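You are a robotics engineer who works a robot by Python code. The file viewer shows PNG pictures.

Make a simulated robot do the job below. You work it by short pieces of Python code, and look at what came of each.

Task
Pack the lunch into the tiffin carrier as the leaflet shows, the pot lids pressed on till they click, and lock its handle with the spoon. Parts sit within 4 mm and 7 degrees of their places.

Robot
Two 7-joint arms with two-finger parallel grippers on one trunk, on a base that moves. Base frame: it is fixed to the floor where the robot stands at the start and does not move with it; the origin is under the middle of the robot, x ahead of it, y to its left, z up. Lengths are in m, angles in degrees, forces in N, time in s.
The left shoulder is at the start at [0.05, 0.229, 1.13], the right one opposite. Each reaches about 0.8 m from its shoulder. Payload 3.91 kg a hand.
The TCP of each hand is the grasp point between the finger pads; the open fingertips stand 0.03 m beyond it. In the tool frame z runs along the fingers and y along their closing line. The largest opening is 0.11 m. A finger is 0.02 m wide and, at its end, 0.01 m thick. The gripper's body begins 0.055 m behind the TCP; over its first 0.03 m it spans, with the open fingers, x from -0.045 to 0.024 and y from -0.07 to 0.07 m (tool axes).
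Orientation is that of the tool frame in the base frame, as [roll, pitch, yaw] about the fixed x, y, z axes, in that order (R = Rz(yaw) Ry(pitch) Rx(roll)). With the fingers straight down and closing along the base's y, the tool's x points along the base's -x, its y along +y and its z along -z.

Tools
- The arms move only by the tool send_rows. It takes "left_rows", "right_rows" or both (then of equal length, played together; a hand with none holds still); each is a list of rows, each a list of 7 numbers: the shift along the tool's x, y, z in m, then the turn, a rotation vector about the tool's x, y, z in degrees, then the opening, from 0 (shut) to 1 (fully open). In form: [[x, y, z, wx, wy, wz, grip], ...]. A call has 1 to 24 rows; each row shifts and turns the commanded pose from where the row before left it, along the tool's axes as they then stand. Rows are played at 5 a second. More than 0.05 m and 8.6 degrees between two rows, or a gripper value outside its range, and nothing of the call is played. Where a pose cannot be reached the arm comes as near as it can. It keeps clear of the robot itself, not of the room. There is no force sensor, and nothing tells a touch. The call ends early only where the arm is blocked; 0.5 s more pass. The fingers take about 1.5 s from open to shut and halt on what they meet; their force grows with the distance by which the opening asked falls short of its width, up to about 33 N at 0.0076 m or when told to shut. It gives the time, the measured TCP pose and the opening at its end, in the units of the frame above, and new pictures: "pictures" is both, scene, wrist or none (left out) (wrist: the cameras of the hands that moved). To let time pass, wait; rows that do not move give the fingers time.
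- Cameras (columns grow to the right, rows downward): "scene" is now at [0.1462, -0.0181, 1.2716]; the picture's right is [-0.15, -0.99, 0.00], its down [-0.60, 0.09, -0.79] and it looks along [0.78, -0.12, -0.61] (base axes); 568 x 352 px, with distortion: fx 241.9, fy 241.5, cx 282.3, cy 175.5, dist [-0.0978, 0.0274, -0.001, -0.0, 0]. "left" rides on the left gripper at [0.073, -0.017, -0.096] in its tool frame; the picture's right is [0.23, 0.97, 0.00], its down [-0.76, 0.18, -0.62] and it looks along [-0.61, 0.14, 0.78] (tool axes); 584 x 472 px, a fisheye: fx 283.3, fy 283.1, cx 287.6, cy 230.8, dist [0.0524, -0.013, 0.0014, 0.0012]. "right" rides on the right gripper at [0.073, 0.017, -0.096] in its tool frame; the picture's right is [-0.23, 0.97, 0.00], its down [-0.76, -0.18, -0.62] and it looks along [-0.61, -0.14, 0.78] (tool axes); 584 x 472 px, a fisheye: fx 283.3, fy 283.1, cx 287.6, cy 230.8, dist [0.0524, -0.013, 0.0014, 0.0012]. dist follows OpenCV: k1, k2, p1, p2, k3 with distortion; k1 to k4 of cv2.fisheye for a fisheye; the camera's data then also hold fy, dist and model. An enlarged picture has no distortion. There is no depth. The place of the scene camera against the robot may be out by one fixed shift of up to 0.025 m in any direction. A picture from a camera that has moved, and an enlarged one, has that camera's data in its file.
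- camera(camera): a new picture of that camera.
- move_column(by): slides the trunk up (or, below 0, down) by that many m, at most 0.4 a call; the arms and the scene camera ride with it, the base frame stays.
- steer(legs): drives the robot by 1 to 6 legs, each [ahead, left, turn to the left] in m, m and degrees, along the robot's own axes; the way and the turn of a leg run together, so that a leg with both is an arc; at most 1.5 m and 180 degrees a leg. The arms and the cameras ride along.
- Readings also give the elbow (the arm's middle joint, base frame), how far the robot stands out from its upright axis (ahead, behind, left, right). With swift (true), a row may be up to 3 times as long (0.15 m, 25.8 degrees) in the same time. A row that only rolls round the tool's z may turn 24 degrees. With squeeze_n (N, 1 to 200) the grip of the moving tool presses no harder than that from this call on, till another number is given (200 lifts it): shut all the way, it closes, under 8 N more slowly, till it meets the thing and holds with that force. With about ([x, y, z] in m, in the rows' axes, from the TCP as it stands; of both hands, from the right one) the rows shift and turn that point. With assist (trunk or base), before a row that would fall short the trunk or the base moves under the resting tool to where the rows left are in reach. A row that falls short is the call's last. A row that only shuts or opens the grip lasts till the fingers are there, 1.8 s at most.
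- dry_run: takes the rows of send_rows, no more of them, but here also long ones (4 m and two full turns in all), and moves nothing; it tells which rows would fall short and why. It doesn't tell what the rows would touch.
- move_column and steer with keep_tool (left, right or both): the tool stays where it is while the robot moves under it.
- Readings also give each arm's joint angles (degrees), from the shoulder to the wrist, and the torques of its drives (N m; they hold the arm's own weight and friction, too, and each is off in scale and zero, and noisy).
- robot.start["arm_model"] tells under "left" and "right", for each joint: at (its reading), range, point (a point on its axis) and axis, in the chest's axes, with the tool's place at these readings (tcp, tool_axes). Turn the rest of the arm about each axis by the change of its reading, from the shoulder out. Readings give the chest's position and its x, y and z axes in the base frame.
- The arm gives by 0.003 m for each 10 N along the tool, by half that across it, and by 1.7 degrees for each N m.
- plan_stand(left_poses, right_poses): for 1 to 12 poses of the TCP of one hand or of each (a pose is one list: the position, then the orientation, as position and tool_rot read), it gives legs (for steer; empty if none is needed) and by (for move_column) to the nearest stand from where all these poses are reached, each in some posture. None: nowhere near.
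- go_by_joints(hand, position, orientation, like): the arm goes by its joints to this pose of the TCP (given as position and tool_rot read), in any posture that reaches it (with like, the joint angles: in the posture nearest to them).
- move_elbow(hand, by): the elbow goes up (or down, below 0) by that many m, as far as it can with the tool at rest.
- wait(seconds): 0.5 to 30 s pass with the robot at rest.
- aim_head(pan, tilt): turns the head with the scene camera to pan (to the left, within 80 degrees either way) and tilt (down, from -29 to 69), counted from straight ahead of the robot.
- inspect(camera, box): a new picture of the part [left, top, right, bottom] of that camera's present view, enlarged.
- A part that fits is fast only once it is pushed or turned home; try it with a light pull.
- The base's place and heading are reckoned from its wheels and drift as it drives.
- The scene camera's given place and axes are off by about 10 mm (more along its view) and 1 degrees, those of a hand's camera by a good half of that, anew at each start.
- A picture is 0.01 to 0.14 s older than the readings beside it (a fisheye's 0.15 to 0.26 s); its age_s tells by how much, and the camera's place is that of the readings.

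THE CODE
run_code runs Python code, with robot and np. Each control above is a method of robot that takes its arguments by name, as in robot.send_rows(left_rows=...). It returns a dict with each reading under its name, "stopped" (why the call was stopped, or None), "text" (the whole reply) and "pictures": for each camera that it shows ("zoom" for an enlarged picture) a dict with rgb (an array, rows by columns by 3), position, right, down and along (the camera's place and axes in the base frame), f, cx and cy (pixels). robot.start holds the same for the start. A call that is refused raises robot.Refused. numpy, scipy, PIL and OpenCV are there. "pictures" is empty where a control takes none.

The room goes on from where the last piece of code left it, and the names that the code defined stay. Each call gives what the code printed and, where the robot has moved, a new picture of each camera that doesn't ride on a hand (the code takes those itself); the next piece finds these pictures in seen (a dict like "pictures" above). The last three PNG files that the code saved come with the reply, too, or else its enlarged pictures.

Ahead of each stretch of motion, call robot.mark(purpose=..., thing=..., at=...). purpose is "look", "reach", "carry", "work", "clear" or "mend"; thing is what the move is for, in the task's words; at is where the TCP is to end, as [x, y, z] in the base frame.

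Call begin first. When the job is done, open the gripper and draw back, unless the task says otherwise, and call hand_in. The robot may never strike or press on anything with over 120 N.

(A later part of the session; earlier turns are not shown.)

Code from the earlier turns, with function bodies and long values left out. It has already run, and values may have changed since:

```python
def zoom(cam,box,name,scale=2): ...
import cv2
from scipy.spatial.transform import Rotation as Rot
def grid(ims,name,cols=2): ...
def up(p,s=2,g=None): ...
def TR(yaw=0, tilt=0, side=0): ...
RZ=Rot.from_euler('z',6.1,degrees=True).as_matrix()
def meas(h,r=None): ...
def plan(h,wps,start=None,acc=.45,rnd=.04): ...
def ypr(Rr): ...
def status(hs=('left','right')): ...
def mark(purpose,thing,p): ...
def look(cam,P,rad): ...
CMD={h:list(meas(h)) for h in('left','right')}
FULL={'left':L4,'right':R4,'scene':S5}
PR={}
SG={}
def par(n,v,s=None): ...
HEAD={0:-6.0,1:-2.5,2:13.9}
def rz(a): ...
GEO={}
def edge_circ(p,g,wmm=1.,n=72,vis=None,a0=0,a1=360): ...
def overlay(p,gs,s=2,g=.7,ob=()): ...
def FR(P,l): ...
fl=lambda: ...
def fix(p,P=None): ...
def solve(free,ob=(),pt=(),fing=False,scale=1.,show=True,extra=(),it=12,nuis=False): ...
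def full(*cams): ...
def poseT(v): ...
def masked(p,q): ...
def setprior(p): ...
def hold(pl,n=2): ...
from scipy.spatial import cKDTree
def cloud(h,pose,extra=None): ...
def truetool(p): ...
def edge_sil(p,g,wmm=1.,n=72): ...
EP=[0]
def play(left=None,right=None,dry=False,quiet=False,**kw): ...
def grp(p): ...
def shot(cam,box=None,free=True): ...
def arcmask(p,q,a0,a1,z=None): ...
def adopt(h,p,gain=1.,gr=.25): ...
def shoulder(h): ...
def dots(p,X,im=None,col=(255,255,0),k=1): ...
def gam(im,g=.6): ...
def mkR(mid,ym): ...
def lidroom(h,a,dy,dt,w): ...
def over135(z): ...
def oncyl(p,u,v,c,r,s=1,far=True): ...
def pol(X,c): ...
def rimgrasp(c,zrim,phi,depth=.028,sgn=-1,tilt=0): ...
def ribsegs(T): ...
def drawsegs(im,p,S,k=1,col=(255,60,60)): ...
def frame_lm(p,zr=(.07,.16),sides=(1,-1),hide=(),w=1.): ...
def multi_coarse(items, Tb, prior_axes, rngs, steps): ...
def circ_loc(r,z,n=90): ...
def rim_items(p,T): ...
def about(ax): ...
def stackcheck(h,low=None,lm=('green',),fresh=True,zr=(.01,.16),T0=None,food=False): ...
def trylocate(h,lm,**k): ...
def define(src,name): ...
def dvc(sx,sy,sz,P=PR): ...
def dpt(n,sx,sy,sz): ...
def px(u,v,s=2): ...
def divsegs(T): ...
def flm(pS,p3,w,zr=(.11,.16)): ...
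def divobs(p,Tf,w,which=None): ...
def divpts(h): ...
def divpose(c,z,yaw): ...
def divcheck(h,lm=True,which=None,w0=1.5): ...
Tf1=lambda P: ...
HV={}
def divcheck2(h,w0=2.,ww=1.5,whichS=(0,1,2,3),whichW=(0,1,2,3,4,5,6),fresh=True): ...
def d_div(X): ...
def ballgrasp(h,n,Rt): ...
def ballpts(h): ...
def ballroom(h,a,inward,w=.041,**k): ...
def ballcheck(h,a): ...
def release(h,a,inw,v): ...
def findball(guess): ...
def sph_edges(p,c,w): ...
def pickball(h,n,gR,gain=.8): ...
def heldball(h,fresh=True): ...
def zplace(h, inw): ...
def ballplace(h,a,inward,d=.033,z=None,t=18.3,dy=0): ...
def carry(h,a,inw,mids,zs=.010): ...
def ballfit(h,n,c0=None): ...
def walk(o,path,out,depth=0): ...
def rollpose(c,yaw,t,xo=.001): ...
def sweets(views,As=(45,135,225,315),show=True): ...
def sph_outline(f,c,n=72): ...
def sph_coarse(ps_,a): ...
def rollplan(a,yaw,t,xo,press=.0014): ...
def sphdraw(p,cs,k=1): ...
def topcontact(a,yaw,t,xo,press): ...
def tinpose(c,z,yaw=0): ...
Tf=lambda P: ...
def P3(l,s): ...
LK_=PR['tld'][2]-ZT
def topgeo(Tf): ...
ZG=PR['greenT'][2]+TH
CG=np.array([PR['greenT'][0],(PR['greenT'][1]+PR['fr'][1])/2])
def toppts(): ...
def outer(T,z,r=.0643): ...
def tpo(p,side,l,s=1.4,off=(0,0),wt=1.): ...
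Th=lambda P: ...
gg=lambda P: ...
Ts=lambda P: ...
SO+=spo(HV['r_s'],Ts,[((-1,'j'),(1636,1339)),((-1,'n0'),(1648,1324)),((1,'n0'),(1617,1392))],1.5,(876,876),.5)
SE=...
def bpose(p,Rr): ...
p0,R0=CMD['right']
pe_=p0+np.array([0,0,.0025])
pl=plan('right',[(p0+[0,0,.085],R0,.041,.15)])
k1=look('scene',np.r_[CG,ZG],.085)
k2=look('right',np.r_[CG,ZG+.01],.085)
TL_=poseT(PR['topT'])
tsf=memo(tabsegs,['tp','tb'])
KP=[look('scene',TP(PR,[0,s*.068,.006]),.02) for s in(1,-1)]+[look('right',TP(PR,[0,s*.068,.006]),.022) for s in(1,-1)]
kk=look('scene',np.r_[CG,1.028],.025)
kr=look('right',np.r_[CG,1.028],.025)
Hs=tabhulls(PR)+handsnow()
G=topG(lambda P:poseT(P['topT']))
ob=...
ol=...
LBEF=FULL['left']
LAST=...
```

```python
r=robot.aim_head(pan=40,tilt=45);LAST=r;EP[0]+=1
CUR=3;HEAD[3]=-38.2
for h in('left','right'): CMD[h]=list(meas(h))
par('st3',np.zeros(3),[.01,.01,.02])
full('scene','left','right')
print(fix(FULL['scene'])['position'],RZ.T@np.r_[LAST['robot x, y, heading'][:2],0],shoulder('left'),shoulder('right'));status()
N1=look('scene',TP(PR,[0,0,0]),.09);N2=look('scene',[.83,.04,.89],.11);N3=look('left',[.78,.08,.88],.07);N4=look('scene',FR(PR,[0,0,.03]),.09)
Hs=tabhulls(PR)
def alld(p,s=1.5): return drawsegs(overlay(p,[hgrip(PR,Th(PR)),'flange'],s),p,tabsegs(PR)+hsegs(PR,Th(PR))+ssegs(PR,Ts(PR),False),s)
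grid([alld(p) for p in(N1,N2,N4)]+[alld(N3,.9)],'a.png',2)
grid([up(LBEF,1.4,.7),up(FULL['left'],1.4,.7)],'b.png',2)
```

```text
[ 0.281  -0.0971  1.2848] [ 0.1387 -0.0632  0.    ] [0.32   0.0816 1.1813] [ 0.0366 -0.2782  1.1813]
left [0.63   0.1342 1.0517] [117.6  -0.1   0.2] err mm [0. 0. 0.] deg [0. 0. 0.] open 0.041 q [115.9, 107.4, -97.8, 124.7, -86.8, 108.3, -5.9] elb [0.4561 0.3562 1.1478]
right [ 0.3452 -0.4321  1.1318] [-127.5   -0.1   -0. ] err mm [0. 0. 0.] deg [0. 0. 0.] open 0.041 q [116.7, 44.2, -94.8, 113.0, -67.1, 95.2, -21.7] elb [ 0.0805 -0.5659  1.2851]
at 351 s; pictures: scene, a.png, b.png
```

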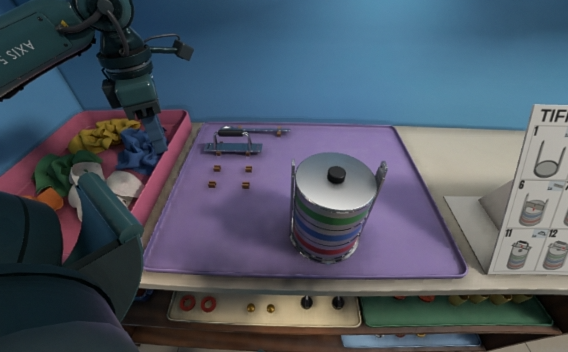

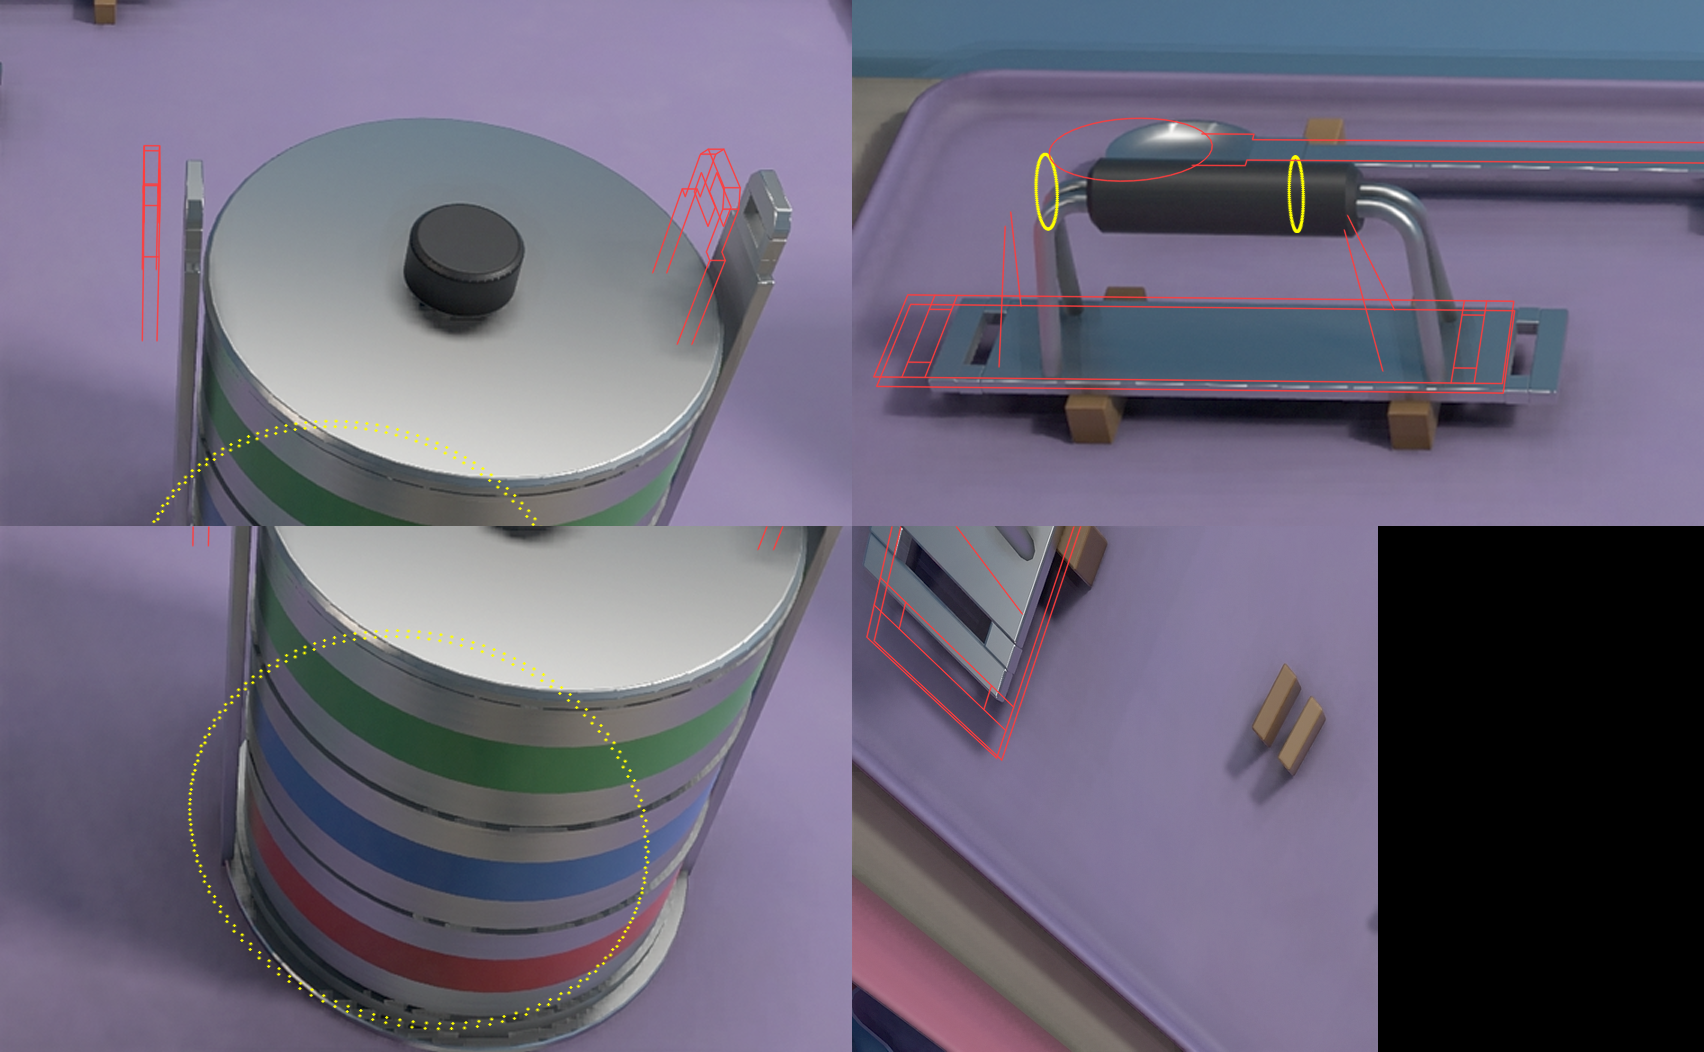

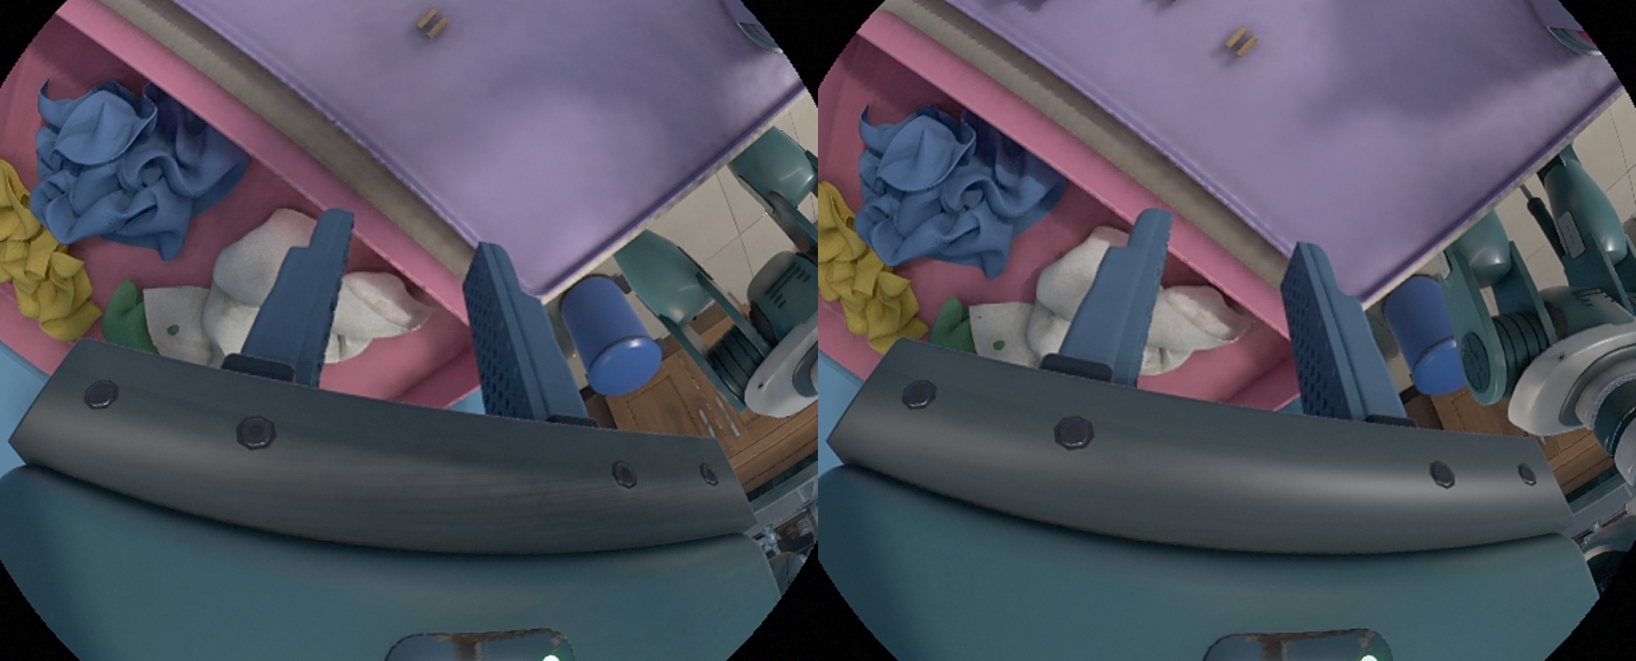

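```python
pt=tpo(N1,1,[((1,'o','top'),(187,161)),((1,'i','top'),(202,161)),((-1,'o','top'),(186,201)),((-1,'i','top'),(202,201)),((-1,'o','sh'),(185,272)),((-1,'i','sh'),(200,272))],1.5)
pt+=tpo(N1,-1,[((1,'i','top'),(760,171)),((1,'o','top'),(774,171)),((-1,'i','top'),(776,209)),((-1,'o','top'),(791,209)),((-1,'i','sh'),(758,283)),((-1,'o','sh'),(773,283))],1.5)
pt+=hpo(N2,Th,[((1,1,'c'),(959,298)),((-1,1,'c'),(929,380)),((1,-1,'c'),(1566,310)),((-1,-1,'c'),(1556,392))],1.5,(852,0))
pt+=hpo(N3,Th,[((-1,1,'c'),(997,697)),((1,1,'c'),(866,566))],.9,(852,526))
gS=grp(N1);gL=grp(N3);SG[gS]=(SG[gS][0],np.array([.004]*3+[.004]*3))
solve(['st3'],[],pt,nuis=True,scale=30,show=False);rs=solve(['st3'],[],pt,nuis=True,scale=2,show=['st3',gS,gL])
hsf0=memo(lambda P:hsegs(P,Th(P)),['hp','hd']);ssf0=memo(lambda P:ssegs(P,Ts(P)),['sq','sp'])
noleg=lambda i,a,b:abs(a[2]-b[2])<.01
NP=[look('scene',TP(PR,[0,s*.068,.006]),.02) for s in(1,-1)];NH=[look('scene',app(Th(PR),[0,s*.06,0]),.03) for s in(1,-1)]+[look('left',app(Th(PR),[0,.062,0]),.025)];NS=[look('scene',app(Ts(PR),[0,-.14,0]),.03)];NF=look('scene',FR(PR,[0,0,.01]),.08);NL=look('left',FR(PR,[0,.06,.02]),.05)
Hs=tabhulls(PR)+hhulls(PR,Th(PR))+shulls(PR,Ts(PR))
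for w in(1.5,1,.6):
    ob=sum([wire(p,tsf,Hs,w) for p in NP]+[wire(p,hsf0,Hs,w,keep=noleg) for p in NH]+[wire(p,ssf0,Hs,w,minlen=.004) for p in NS],[])
    q=arcmask(NF,edge_sil(NF,GEO['flange'](PR),w),115,245);ob.append((NF,'flange',q))
    rs=solve(['st3'],ob,nuis=True,show=['st3',gS,gL] if w==.6 else False)
grid([dots(drawsegs(overlay(p,['flange'],1),p,vsegs(tabsegs(PR)+hsegs(PR,Th(PR))+ssegs(PR,Ts(PR))+fl(),p,Hs),1),p,ob,1) for p in NP+[NF]+NH[:2]+NS+[NH[2],NL]],'a.png',3)
```

```text
st3 [0.0007 0.0089 0.0153] +- [1.3 1.1 3.4]
g204s [-0.002  -0.0043  0.0032 -0.0015  0.0003 -0.0002] +- [1.9 1.1 1.  1.4 2.5 2.6]
g205l [-0.0001  0.0008  0.0001 -0.      0.0001 -0.    ] +- [0.8 0.8 0.8 1.4 1.4 1.4]
res med 0.30 p90 0.60
Traceback (most recent call last):
  File "code25", line 11, in look
    def look(cam,P,rad): return shot(cam,boxfor(cam,P,rad))
                                ~~~~^^^^^^^^^^^^^^^^^^^^^^^
  File "code59", line 14, in shot
    p=_shot2(cam,box,free);p['ep']=EP[0];p['st']=CUR;return p
  File "code52", line 26, in shot
    p=_shot(cam,box)
  File "code21", line 10, in shot
    r=robot.camera(camera=cam) if box is None else robot.inspect(camera=cam,box=[float(b) for b in box])
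                                                   ~~~~~~~~~~~~~^^^^^^^^^^^^^^^^^^^^^^^^^^^^^^^^^^^^^^^^
Refused: -2.0 is not a number from 0 to 472
at 351 s; pictures: 1551_zoom.png, 1552_zoom.png, 1553_zoom.png
```

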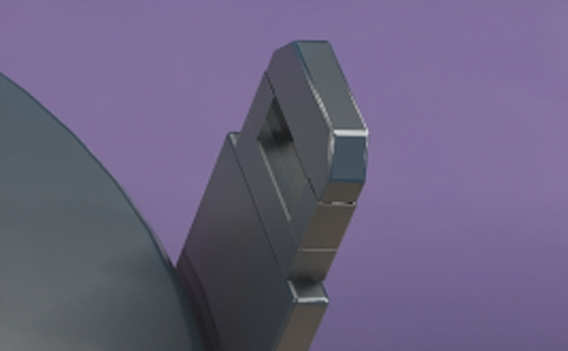

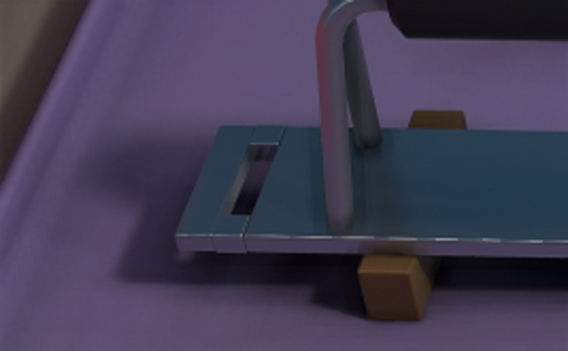

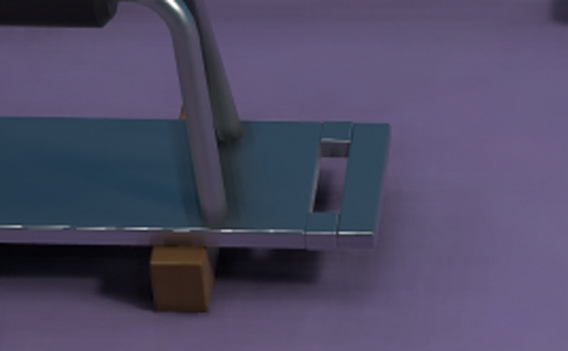

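```python
NH=[look('scene',app(Th(PR),[0,s*.06,0]),.03) for s in(1,-1)]+[N3];NS=[look('scene',app(Ts(PR),[0,-.14,0]),.03)];NF=look('scene',FR(PR,[0,0,.01]),.08);NL=shot('left',[500,0,584,70])
Hs=tabhulls(PR)+hhulls(PR,Th(PR))+shulls(PR,Ts(PR))
for w in(1.5,1,.6):
    ob=sum([wire(p,tsf,Hs,w) for p in NP]+[wire(p,hsf0,Hs,w,keep=noleg) for p in NH]+[wire(p,ssf0,Hs,w,minlen=.004) for p in NS],[])
    q=arcmask(NF,edge_sil(NF,GEO['flange'](PR),w),115,245);ob.append((NF,'flange',q))
    rs=solve(['st3'],ob,nuis=True,show=['st3',gS,gL] if w==.6 else False)
grid([dots(drawsegs(overlay(p,['flange'],1),p,vsegs(tabsegs(PR)+hsegs(PR,Th(PR))+ssegs(PR,Ts(PR))+fl(),p,Hs),1),p,ob,1) for p in NP+[NF]+NH[:2]+NS+[NH[2],NL]],'a.png',3)
```

```text
st3 [0.0005 0.0088 0.0151] +- [1.2 1.  3. ]
g204s [-0.0016 -0.0039  0.0037 -0.0004 -0.0006 -0.0006] +- [1.7 0.8 0.8 0.5 2.1 2.2]
g205l [-0.0001  0.0005  0.0004 -0.0001  0.0001  0.0002] +- [0.8 0.8 0.7 1.4 1.4 1.4]
res med 0.10 p90 0.34
Traceback (most recent call last):
  File "code259", line 8, in <module>
    grid([dots(drawsegs(overlay(p,['flange'],1),p,vsegs(tabsegs(PR)+hsegs(PR,Th(PR))+ssegs(PR,Ts(PR))+fl(),p,Hs),1),p,ob,1) for p in NP+[NF]+NH[:2]+NS+[NH[2],NL]],'a.png',3)
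                                                  ~~~~~^^^^^^^^^^^^^^^^^^^^^^^^^^^^^^^^^^^^^^^^^^^^^^^^^^^^^^^^^
ValueError: too many values to unpack (expected 2)
at 351 s; pictures: 1556_zoom.png, 1557_zoom.png, 1558_zoom.png
```

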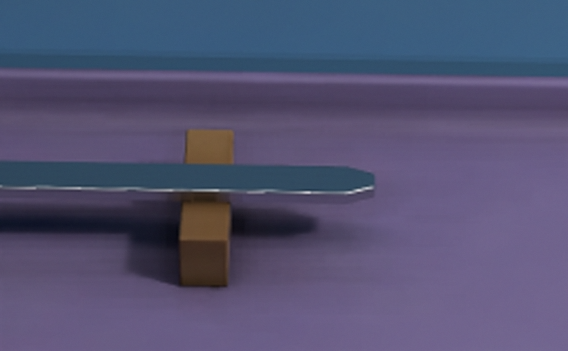

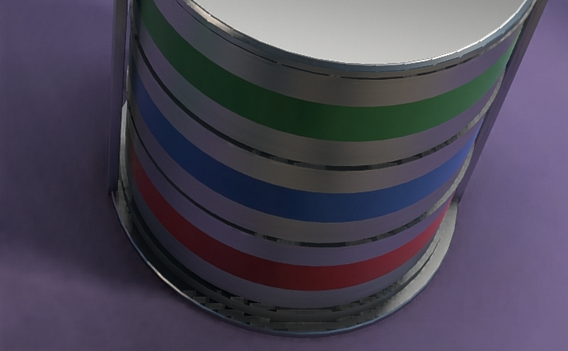

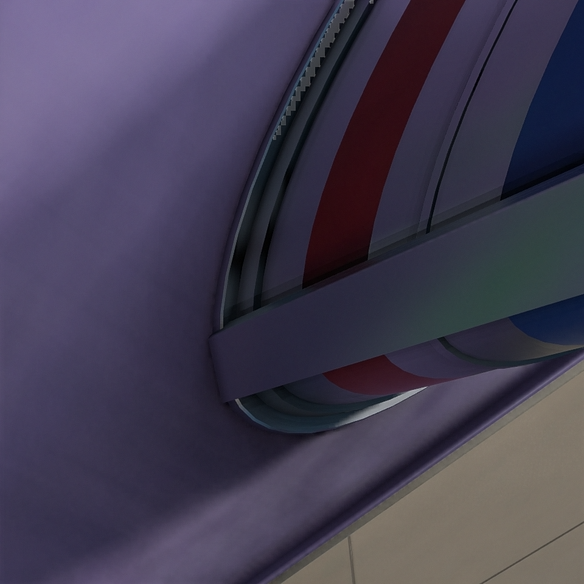

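```python
def lowsegs(P):
    Ro,th,w=P['tb'][:3];return [(TP(P,[sx*w,y,-.16]),TP(P,[sx*w,y,-.03])) for sx in(1,-1) for y in(Ro,Ro-th,-Ro,-Ro+th)]
lsf=memo(lowsegs,['tp','tb'])
for w in(3,2,1,.6):
    ob2=wire(NL,lsf,Hs,w,keep=lambda i,a,b:a[1]>-.1 and i in(1,4));rs=solve(['st3'],ob+ob2,nuis=True,show=['st3',gS,gL] if w==.6 else False)
grid([dots(drawsegs(overlay(p,['flange'],1),p,vsegs(tabsegs(PR)+hsegs(PR,Th(PR))+ssegs(PR,Ts(PR))+lowsegs(PR),p,Hs),1),p,ob+ob2,1) for p in NP+[NF]+NH[:2]+NS+[NH[2],NL]],'a.png',3)
```

```text
st3 [0.0006 0.0088 0.0155] +- [0.9 0.9 1.5]
g204s [-0.0018 -0.0039  0.0036 -0.0004 -0.0004 -0.0004] +- [1.1 0.7 0.7 0.5 1.1 1.2]
g205l [-0.0001  0.0005  0.0004 -0.0002  0.0001  0.0001] +- [0.8 0.8 0.7 1.3 1.3 1.3]
res med 0.10 p90 0.34
at 351 s; pictures: a.png
```

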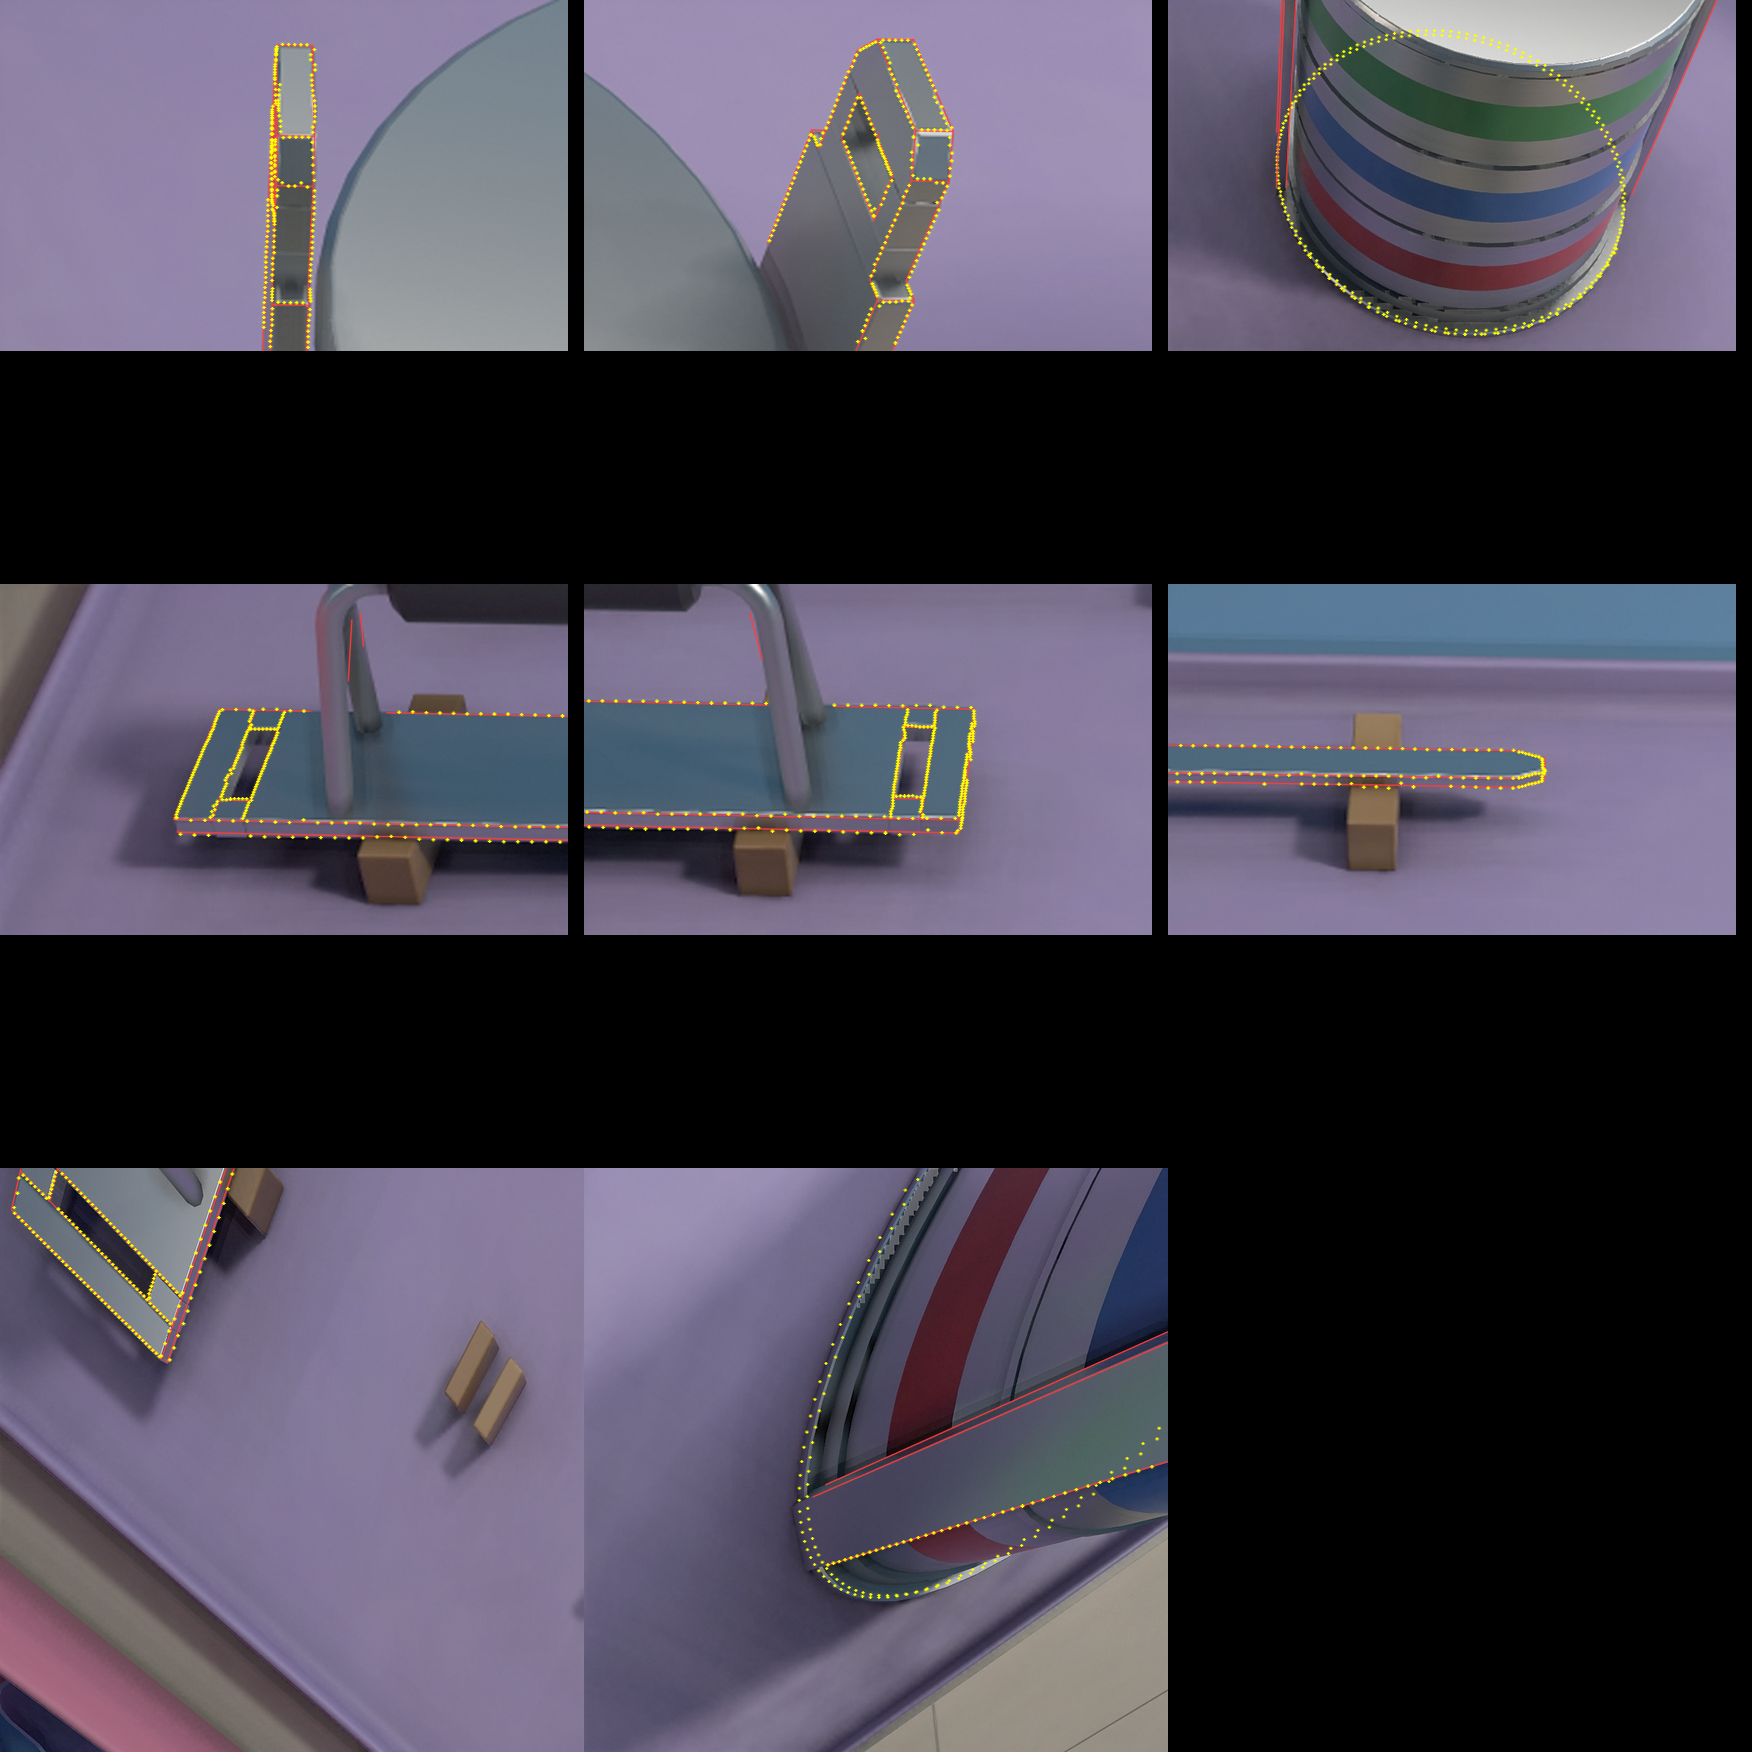

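```python
s=PR['st3'].copy();Qs=rz(s[2]);c0=np.array([.6,-.15,0]);tr=lambda X:Qs.T@(np.array(X)-c0-[s[0],s[1],0])+c0
for k in('tp','fr'): PR[k][:3]=tr(PR[k][:3]);PR[k][3]-=s[2];SG[k]=(PR[k].copy(),np.array([.002,.002,.001,.01]))
for k in('hp','sq','topT'):
    PR[k][:3]=tr(PR[k][:3]);PR[k][3:]=Rot.from_matrix(Qs.T@cv2.Rodrigues(PR[k][3:])[0]).as_rotvec();SG[k]=(PR[k].copy(),np.array([.001,.001,.0006,.003,.003,.004]))
CG=tr(np.r_[CG,0])[:2]
par('st2',np.r_[-(Qs.T@[s[0],s[1],0])[:2],-s[2]]);PR['st3'][:]=0
SB=PR[gS].copy()
_setprior0=setprior
define('''
def setprior(p):
    _setprior0(p)
    if p['cam']=='scene' and p.get('st',CUR)==3: par(p['g'],SB,[.002]*3+[np.radians(.12)]*3)
''','sp3')
print(PR['tp'],PR['hp'],PR['sq'],CG,GEO['flange'](PR))
TH0=Th(PR);TH0[:3,:3]=rz(PR['hp'][5])
RgL=TH0[:3,:3]@TR(90);pgL=app(TH0,[0,0,PR['hd'][6]])+[0,0,.03-.013]
pre=pgL+[0,0,.035];p0,R0=CMD['left']
pl=plan('left',[(pre+[-.04,.018,.04],Rot.from_matrix(R0).__mul__(Rot.from_rotvec(.85*Rot.from_matrix(R0.T@RgL).as_rotvec())).as_matrix(),.045,.22),(pre,RgL,.045,.15)])
for q in pl: print(np.round(q[0],3),ypr(q[1]))
play(left=pl+[(pgL,RgL,.4)],dry=True)
```

```text
[ 0.5504 -0.1752  1.0326 -0.0067] [ 0.8017  0.0455  0.8815  0.0031  0.0014 -0.0102] [ 0.8886  0.0458  0.8797 -0.0014 -0.0001 -0.0101] [ 0.5516 -0.1752] ('c', array([ 0.5519, -0.1752]), np.float64(0.8657531295737098), np.float64(0.8689408423429023), np.float64(0.06942906874997155))
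[0.641 0.128 1.049] [115.65  -0.09   0.19]
[0.664 0.116 1.043] [111.47  -0.07   0.16]
[0.697 0.098 1.034] [105.51  -0.05   0.12]
[0.73  0.08  1.026] [99.39 -0.02  0.08]
[0.759 0.065 1.015] [93.96 -0.01  0.04]
[0.778 0.056 1.001] [91.88 -0.    0.02]
[0.795 0.049 0.984] [90.17 -0.    0.01]
[0.802 0.045 0.977] [89.41 -0.    0.  ]
every row is in reach
at 351 s; pictures: scene
```

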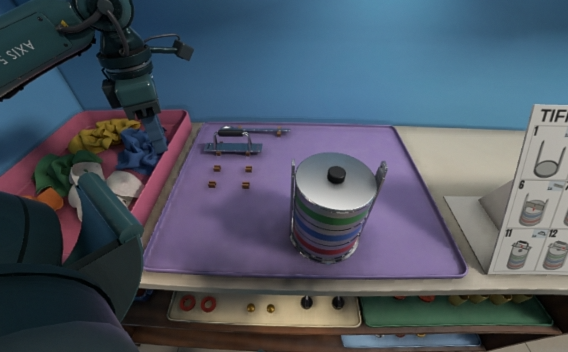

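```python
Rm=Rot.from_matrix(R0).__mul__(Rot.from_rotvec(.85*Rot.from_matrix(R0.T@RgL).as_rotvec())).as_matrix()
pl=plan('left',[(pre+[-.035,.016,.04],Rm,.045,.22),(pre+[0,0,.008],RgL,.045,.15,.02),(pgL,RgL,.045,.08)])
HPk=cKDTree(app(TH0,hpts()));print([int(1e3*HPk.query(cloud('left',q))[0].min()) for q in pl])
mark('reach','handle',pgL)
play(left=hold(pl,3),squeeze_n=200)
define('''
def zoom(cam,P,rad):
    f=fix(FULL[cam]);Hh,Ww=f['rgb'].shape[:2];u,v=proj(f,np.array(P,float))[0];r=rad*f['f']/np.linalg.norm(np.array(P)-f['position'])
    if cam=='scene': return look(cam,P,rad)
    u=np.clip(u,4,Ww-4);v=np.clip(v,4,Hh-4)
    return shot(cam,[int(max(0,u-r)),int(max(0,v-r)),int(min(Ww,u+r)),int(min(Hh,v+r))])
''','zoom')
full('left','scene')
A1=zoom('left',app(TH0,[0,-.062,0]),.03);A2=zoom('left',app(TH0,[0,-.0,.02]),.06);A3=zoom('left',app(Ts(PR),[0,.02,0]),.04);A4=zoom('left',app(Ts(PR),[0,-.05,0]),.05);A5=look('scene',app(TH0,[0,0,.025]),.085)
Hs=tabhulls(PR)+hhulls(PR,Th(PR))+shulls(PR,Ts(PR))+handsnow()
grid([drawsegs(overlay(p,[hgrip(PR,Th(PR))],1),p,vsegs(hsegs(PR,Th(PR))+ssegs(PR,Ts(PR)),p,Hs),1) for p in(A1,A2,A3,A4,A5)]+[FULL['left']['rgb']],'a.png',3)
```

```text
[161, 133, 98, 67, 49, 34, 24, 17, 13, 13]
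["left joints allow a turn about the tool's z of: [120.0, -210.0]"]
left [0.8007 0.0439 0.9399] [89.2  0.3 -0.1] err mm [-1.1 -1.6 -2.4] deg [ 0.3   0.1  -0.21] open 0.0448 q [99.9, 73.0, -111.9, 82.6, -85.5, 78.3, -43.9] elb [0.586  0.2417 1.1914]
at 354 s; pictures: scene, a.png
```

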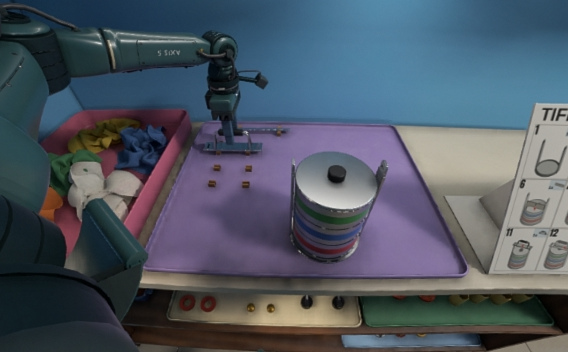

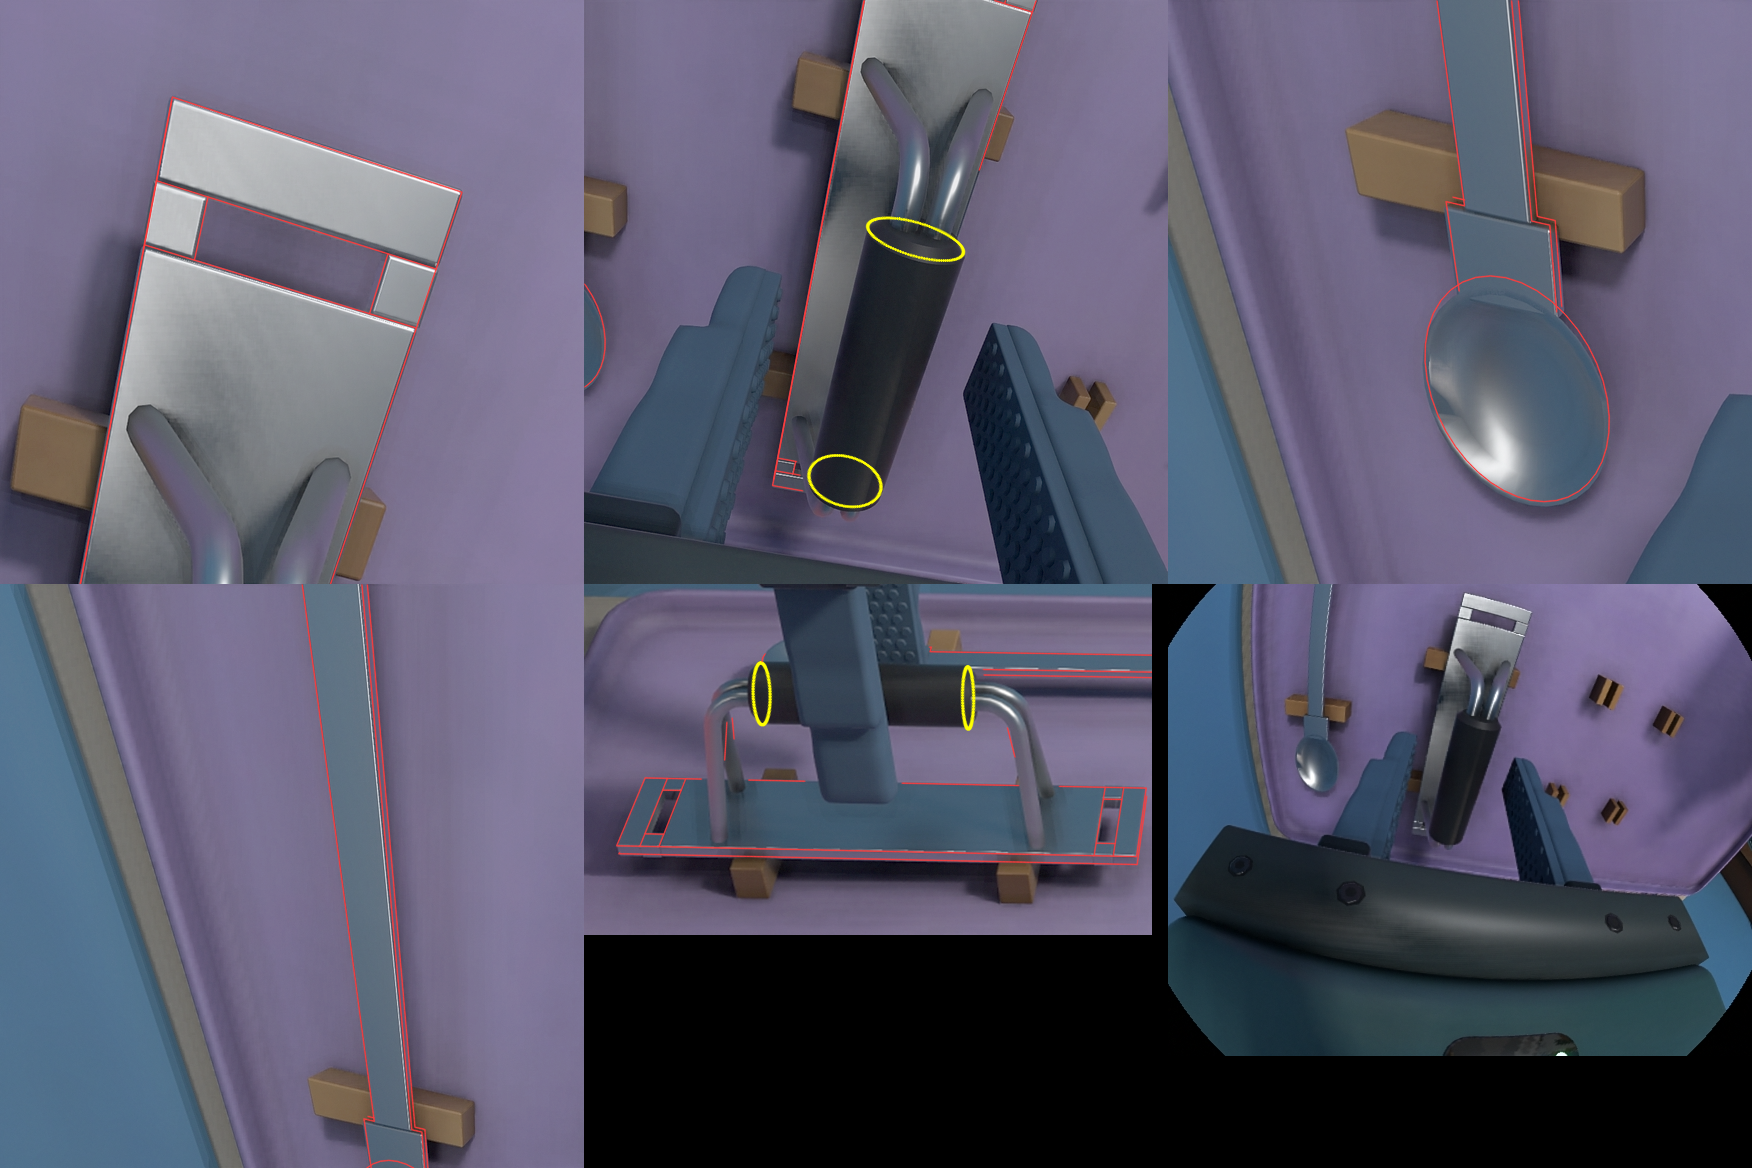

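```python
A6=zoom('left',app(TH0,[.01,.068,0]),.025);A7=zoom('left',app(Ts(PR),[0,.025,0]),.027);A8=zoom('left',app(Ts(PR),[0,-.10,0]),.04)
SP_=[look('scene',app(Ts(PR),[0,-.14,0]),.03),look('scene',app(Ts(PR),[0,-.03,0]),.04)];HP_=[look('scene',app(Th(PR),[0,s*.06,0]),.03) for s in(1,-1)];NP=[look('scene',TP(PR,[0,s*.068,.006]),.02) for s in(1,-1)]
for w in(1,.6,.4):
    ob=sum([wire(p,hsf0,Hs,w,keep=noleg) for p in [A1,A2,A6]+HP_]+[wire(p,tsf,Hs,w) for p in NP],[])
    rs=solve([],ob,nuis=True,show=False)
Tt=truetool(FULL['left']);print('tool in handle frame',np.round(1e3*(np.linalg.inv(Th(PR))@Tt)[:3,3],1),ypr(Th(PR)[:3,:3].T@Tt[:3,:3]),'true-CMD',np.round(1e3*(Tt[:3,3]-CMD['left'][0]),1))
grid([up(A7,2,.7),up(A8,1,.7)],'a.png',2)
```

```text
tool in handle frame [-0.9 -1.  58.5] [89.95  0.04 -0.06] true-CMD [-0.8 -1.1 -2.3]
at 354 s; pictures: none, as the robot has not moved
```

```python
grid([up(A7,2,.7),up(A8,1,.7)],'b.png',2)
import os;print(os.getcwd(),os.path.getsize('a.png'),os.path.getsize('b.png'))
```

```text
/workdir/runs/start0 1275680 1275680
at 354 s; pictures: none, as the robot has not moved
```

View /workdir/runs/start0/b.png

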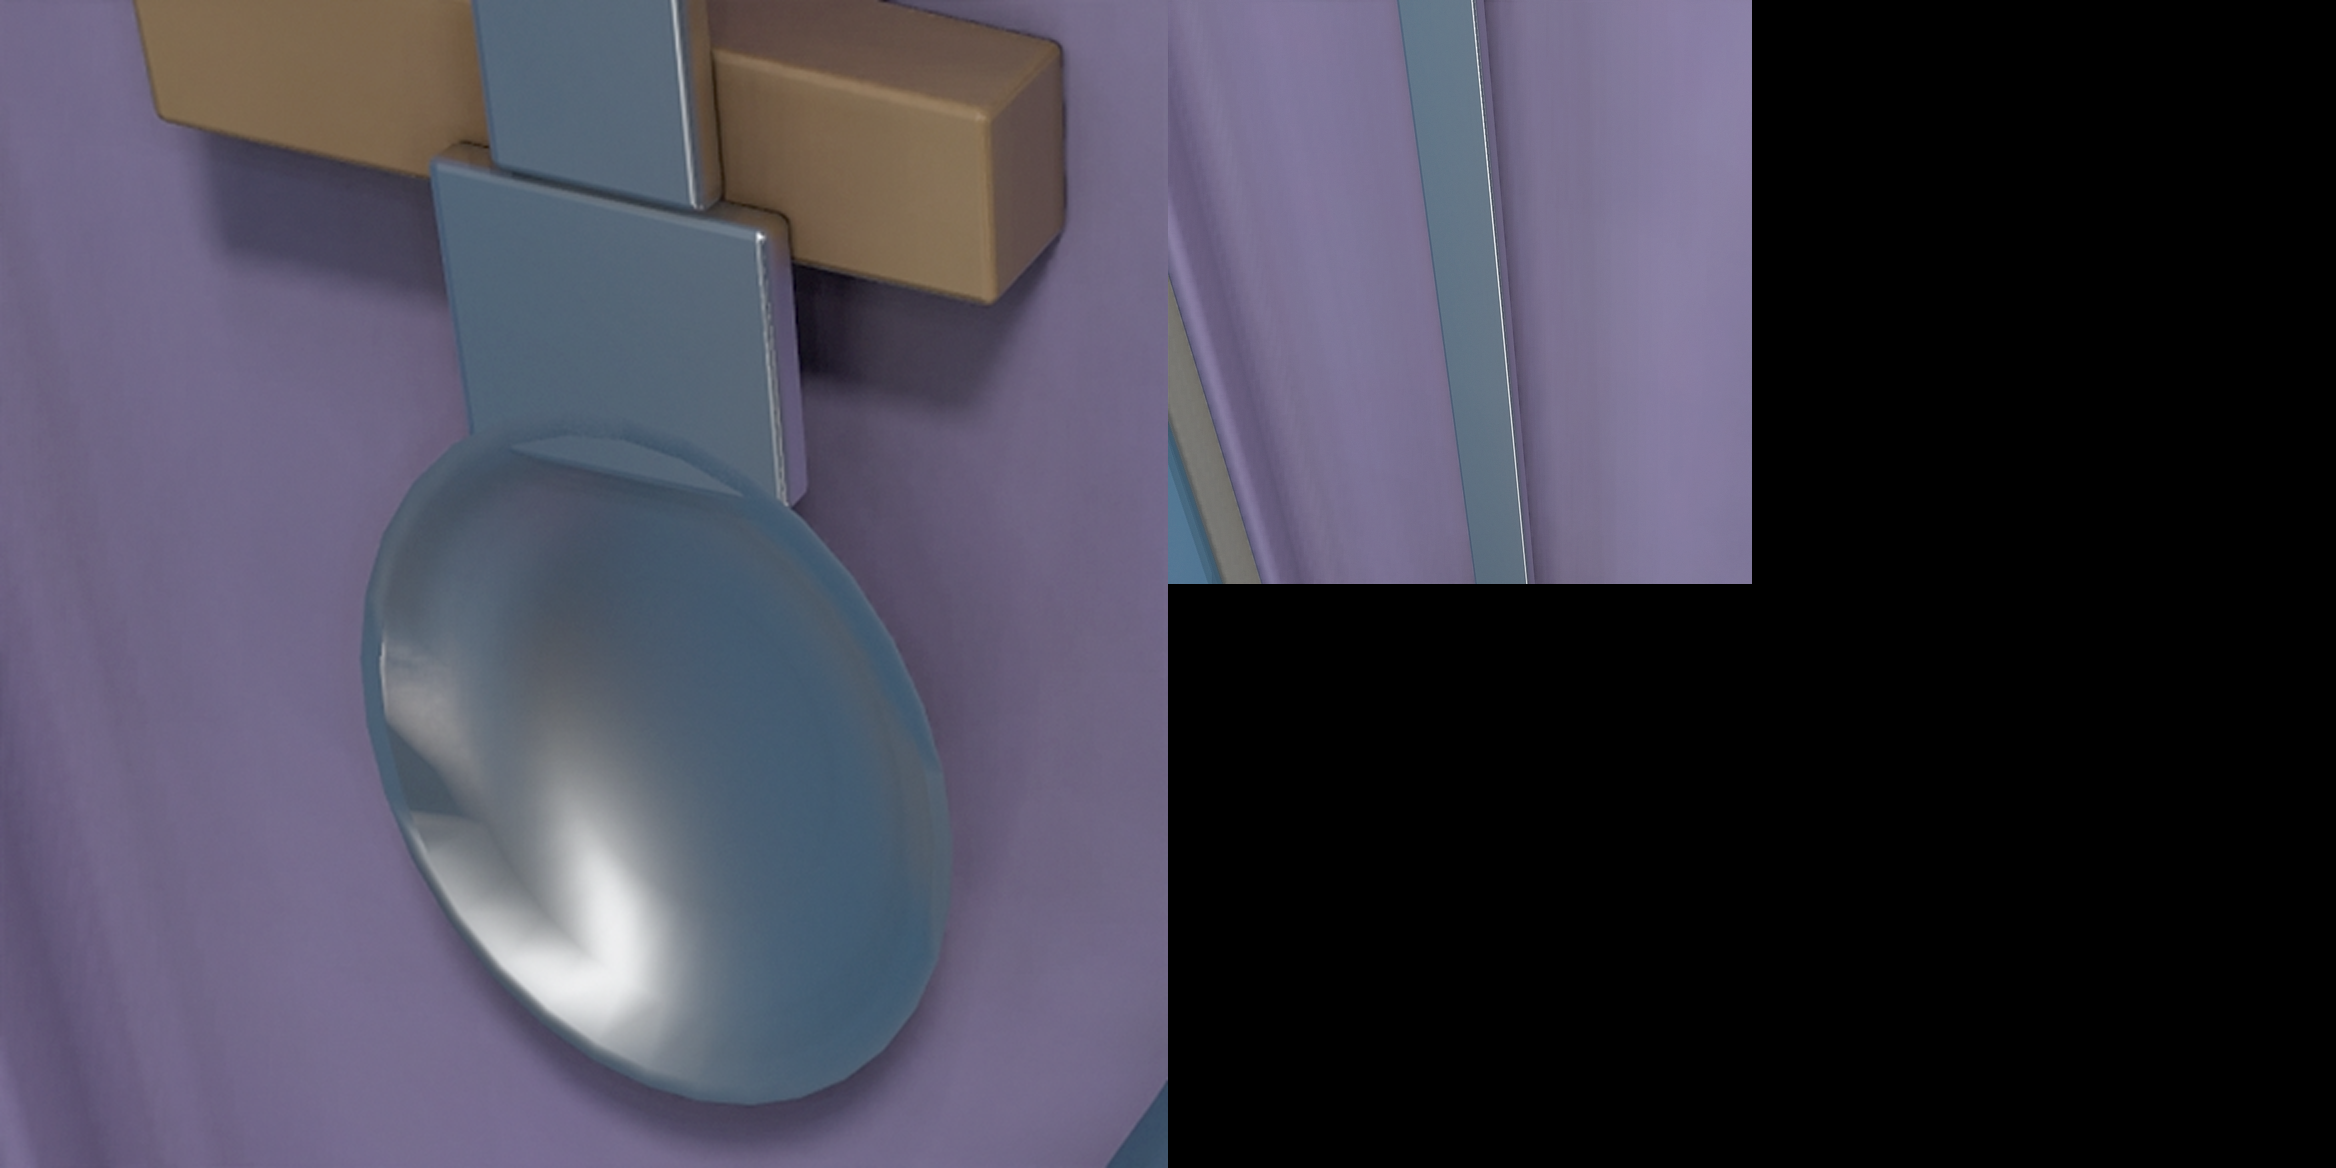

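```python
SO2=spo(A7,Ts,[((1,'j'),(492,163)),((-1,'j'),(701,207)),((-1,'jb'),(721,194)),((1,'n0'),(432,164)),((-1,'n0'),(763,234)),((-1,'n0b'),(786,215)),((1,'n0b'),(458,143)),((-1,'n1'),(786,508)),((-1,'n1b'),(807,490))],2)
PR['sp'][10]=.0006;SG['sp']=(PR['sp'].copy(),np.array([.001,.001,.002,.001,.001,.001,.002,.003,.003,.003,.00005,.001]))
SG['sq']=(PR['sq'].copy(),np.array([.002,.002,.002,.003,.003,.01]))
ex2=[b_bowl(A7,Ts,P3([(470,433),(410,490),(372,580),(361,660),(385,800),(440,900),(520,990),(620,1065),(750,1104),(850,1075),(920,990),(950,880),(940,765),(890,630),(820,540)],2),.8)]
ex=[b_bowl(HV['a_h'],Ts,P3([(u+500,v+500) for u,v in[(212,810),(232,872),(292,940),(370,974),(405,950),(403,895),(367,830)]],3),.4),b_bowl(HV['n_sb'],Ts,P3([(u,v-1052) for u,v in[(87,1372),(130,1322),(220,1288),(320,1277),(400,1287)]],1.5))]
for w in(.6,.4):
    so=sum([wire(p,ssf0,Hs,w,minlen=.004,keep=lambda i,a,b:i<18) for p in [A4,A8]+SP_],[])
    rs=solve(['sp','sq'],SE+so,SO+SO2,extra=ex+ex2)
grid([dots(drawsegs(up(p,1,.7),p,vsegs(ssegs(PR,Ts(PR)),p,Hs[:-0 or None] if False else []),1),p,so,1) for p in [A7,A4,A8]+SP_],'a.png',3)
adopt('left',FULL['left'],.0,0)
p0,R0=CMD['left']
play(left=[(p0+[.0008,0,0],R0,.03/.11),(p0+[.0008,0,0],R0,0.)]+[(p0+[.0008,0,0],R0,0.)]*2)
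```

```text
sp [0.0048 0.0026 0.1576 0.0059 0.0022 0.0078 0.0149 0.0333 0.0217 0.0155
 0.0006 0.    ] +- [0.  0.1 0.2 0.1 0.1 0.1 0.2 0.2 0.2 0.1 0.  0.2]
sq [ 0.8882  0.0458  0.88    0.      0.0002 -0.0077] +- [0.1 0.1 0.2 1.7 2.9 1.2]
res med 0.15 p90 0.79
sp [0.0048 0.0027 0.1576 0.0059 0.0022 0.0078 0.0149 0.0332 0.0217 0.0155
 0.0006 0.0001] +- [0.  0.1 0.2 0.1 0.2 0.1 0.2 0.2 0.2 0.1 0.  0.2]
sq [ 0.8882  0.0459  0.88    0.0002  0.0003 -0.007 ] +- [0.1 0.1 0.2 1.7 2.9 1.2]
res med 0.15 p90 0.61
adopt left [-0.8 -1.1 -2.3] [ 0.22  0.13 -0.05]
["left joints allow a turn about the tool's z of: [120.0, -210.0]"]
left [0.8015 0.0441 0.941 ] [89.2  0.3 -0.1] err mm [-1.  -1.4 -1.3] deg [ 0.3   0.1  -0.21] open 0.0171 q [99.9, 73.0, -111.9, 82.4, -85.5, 78.3, -44.2] elb [0.586  0.2417 1.1914]
at 355 s; pictures: scene, a.png
```

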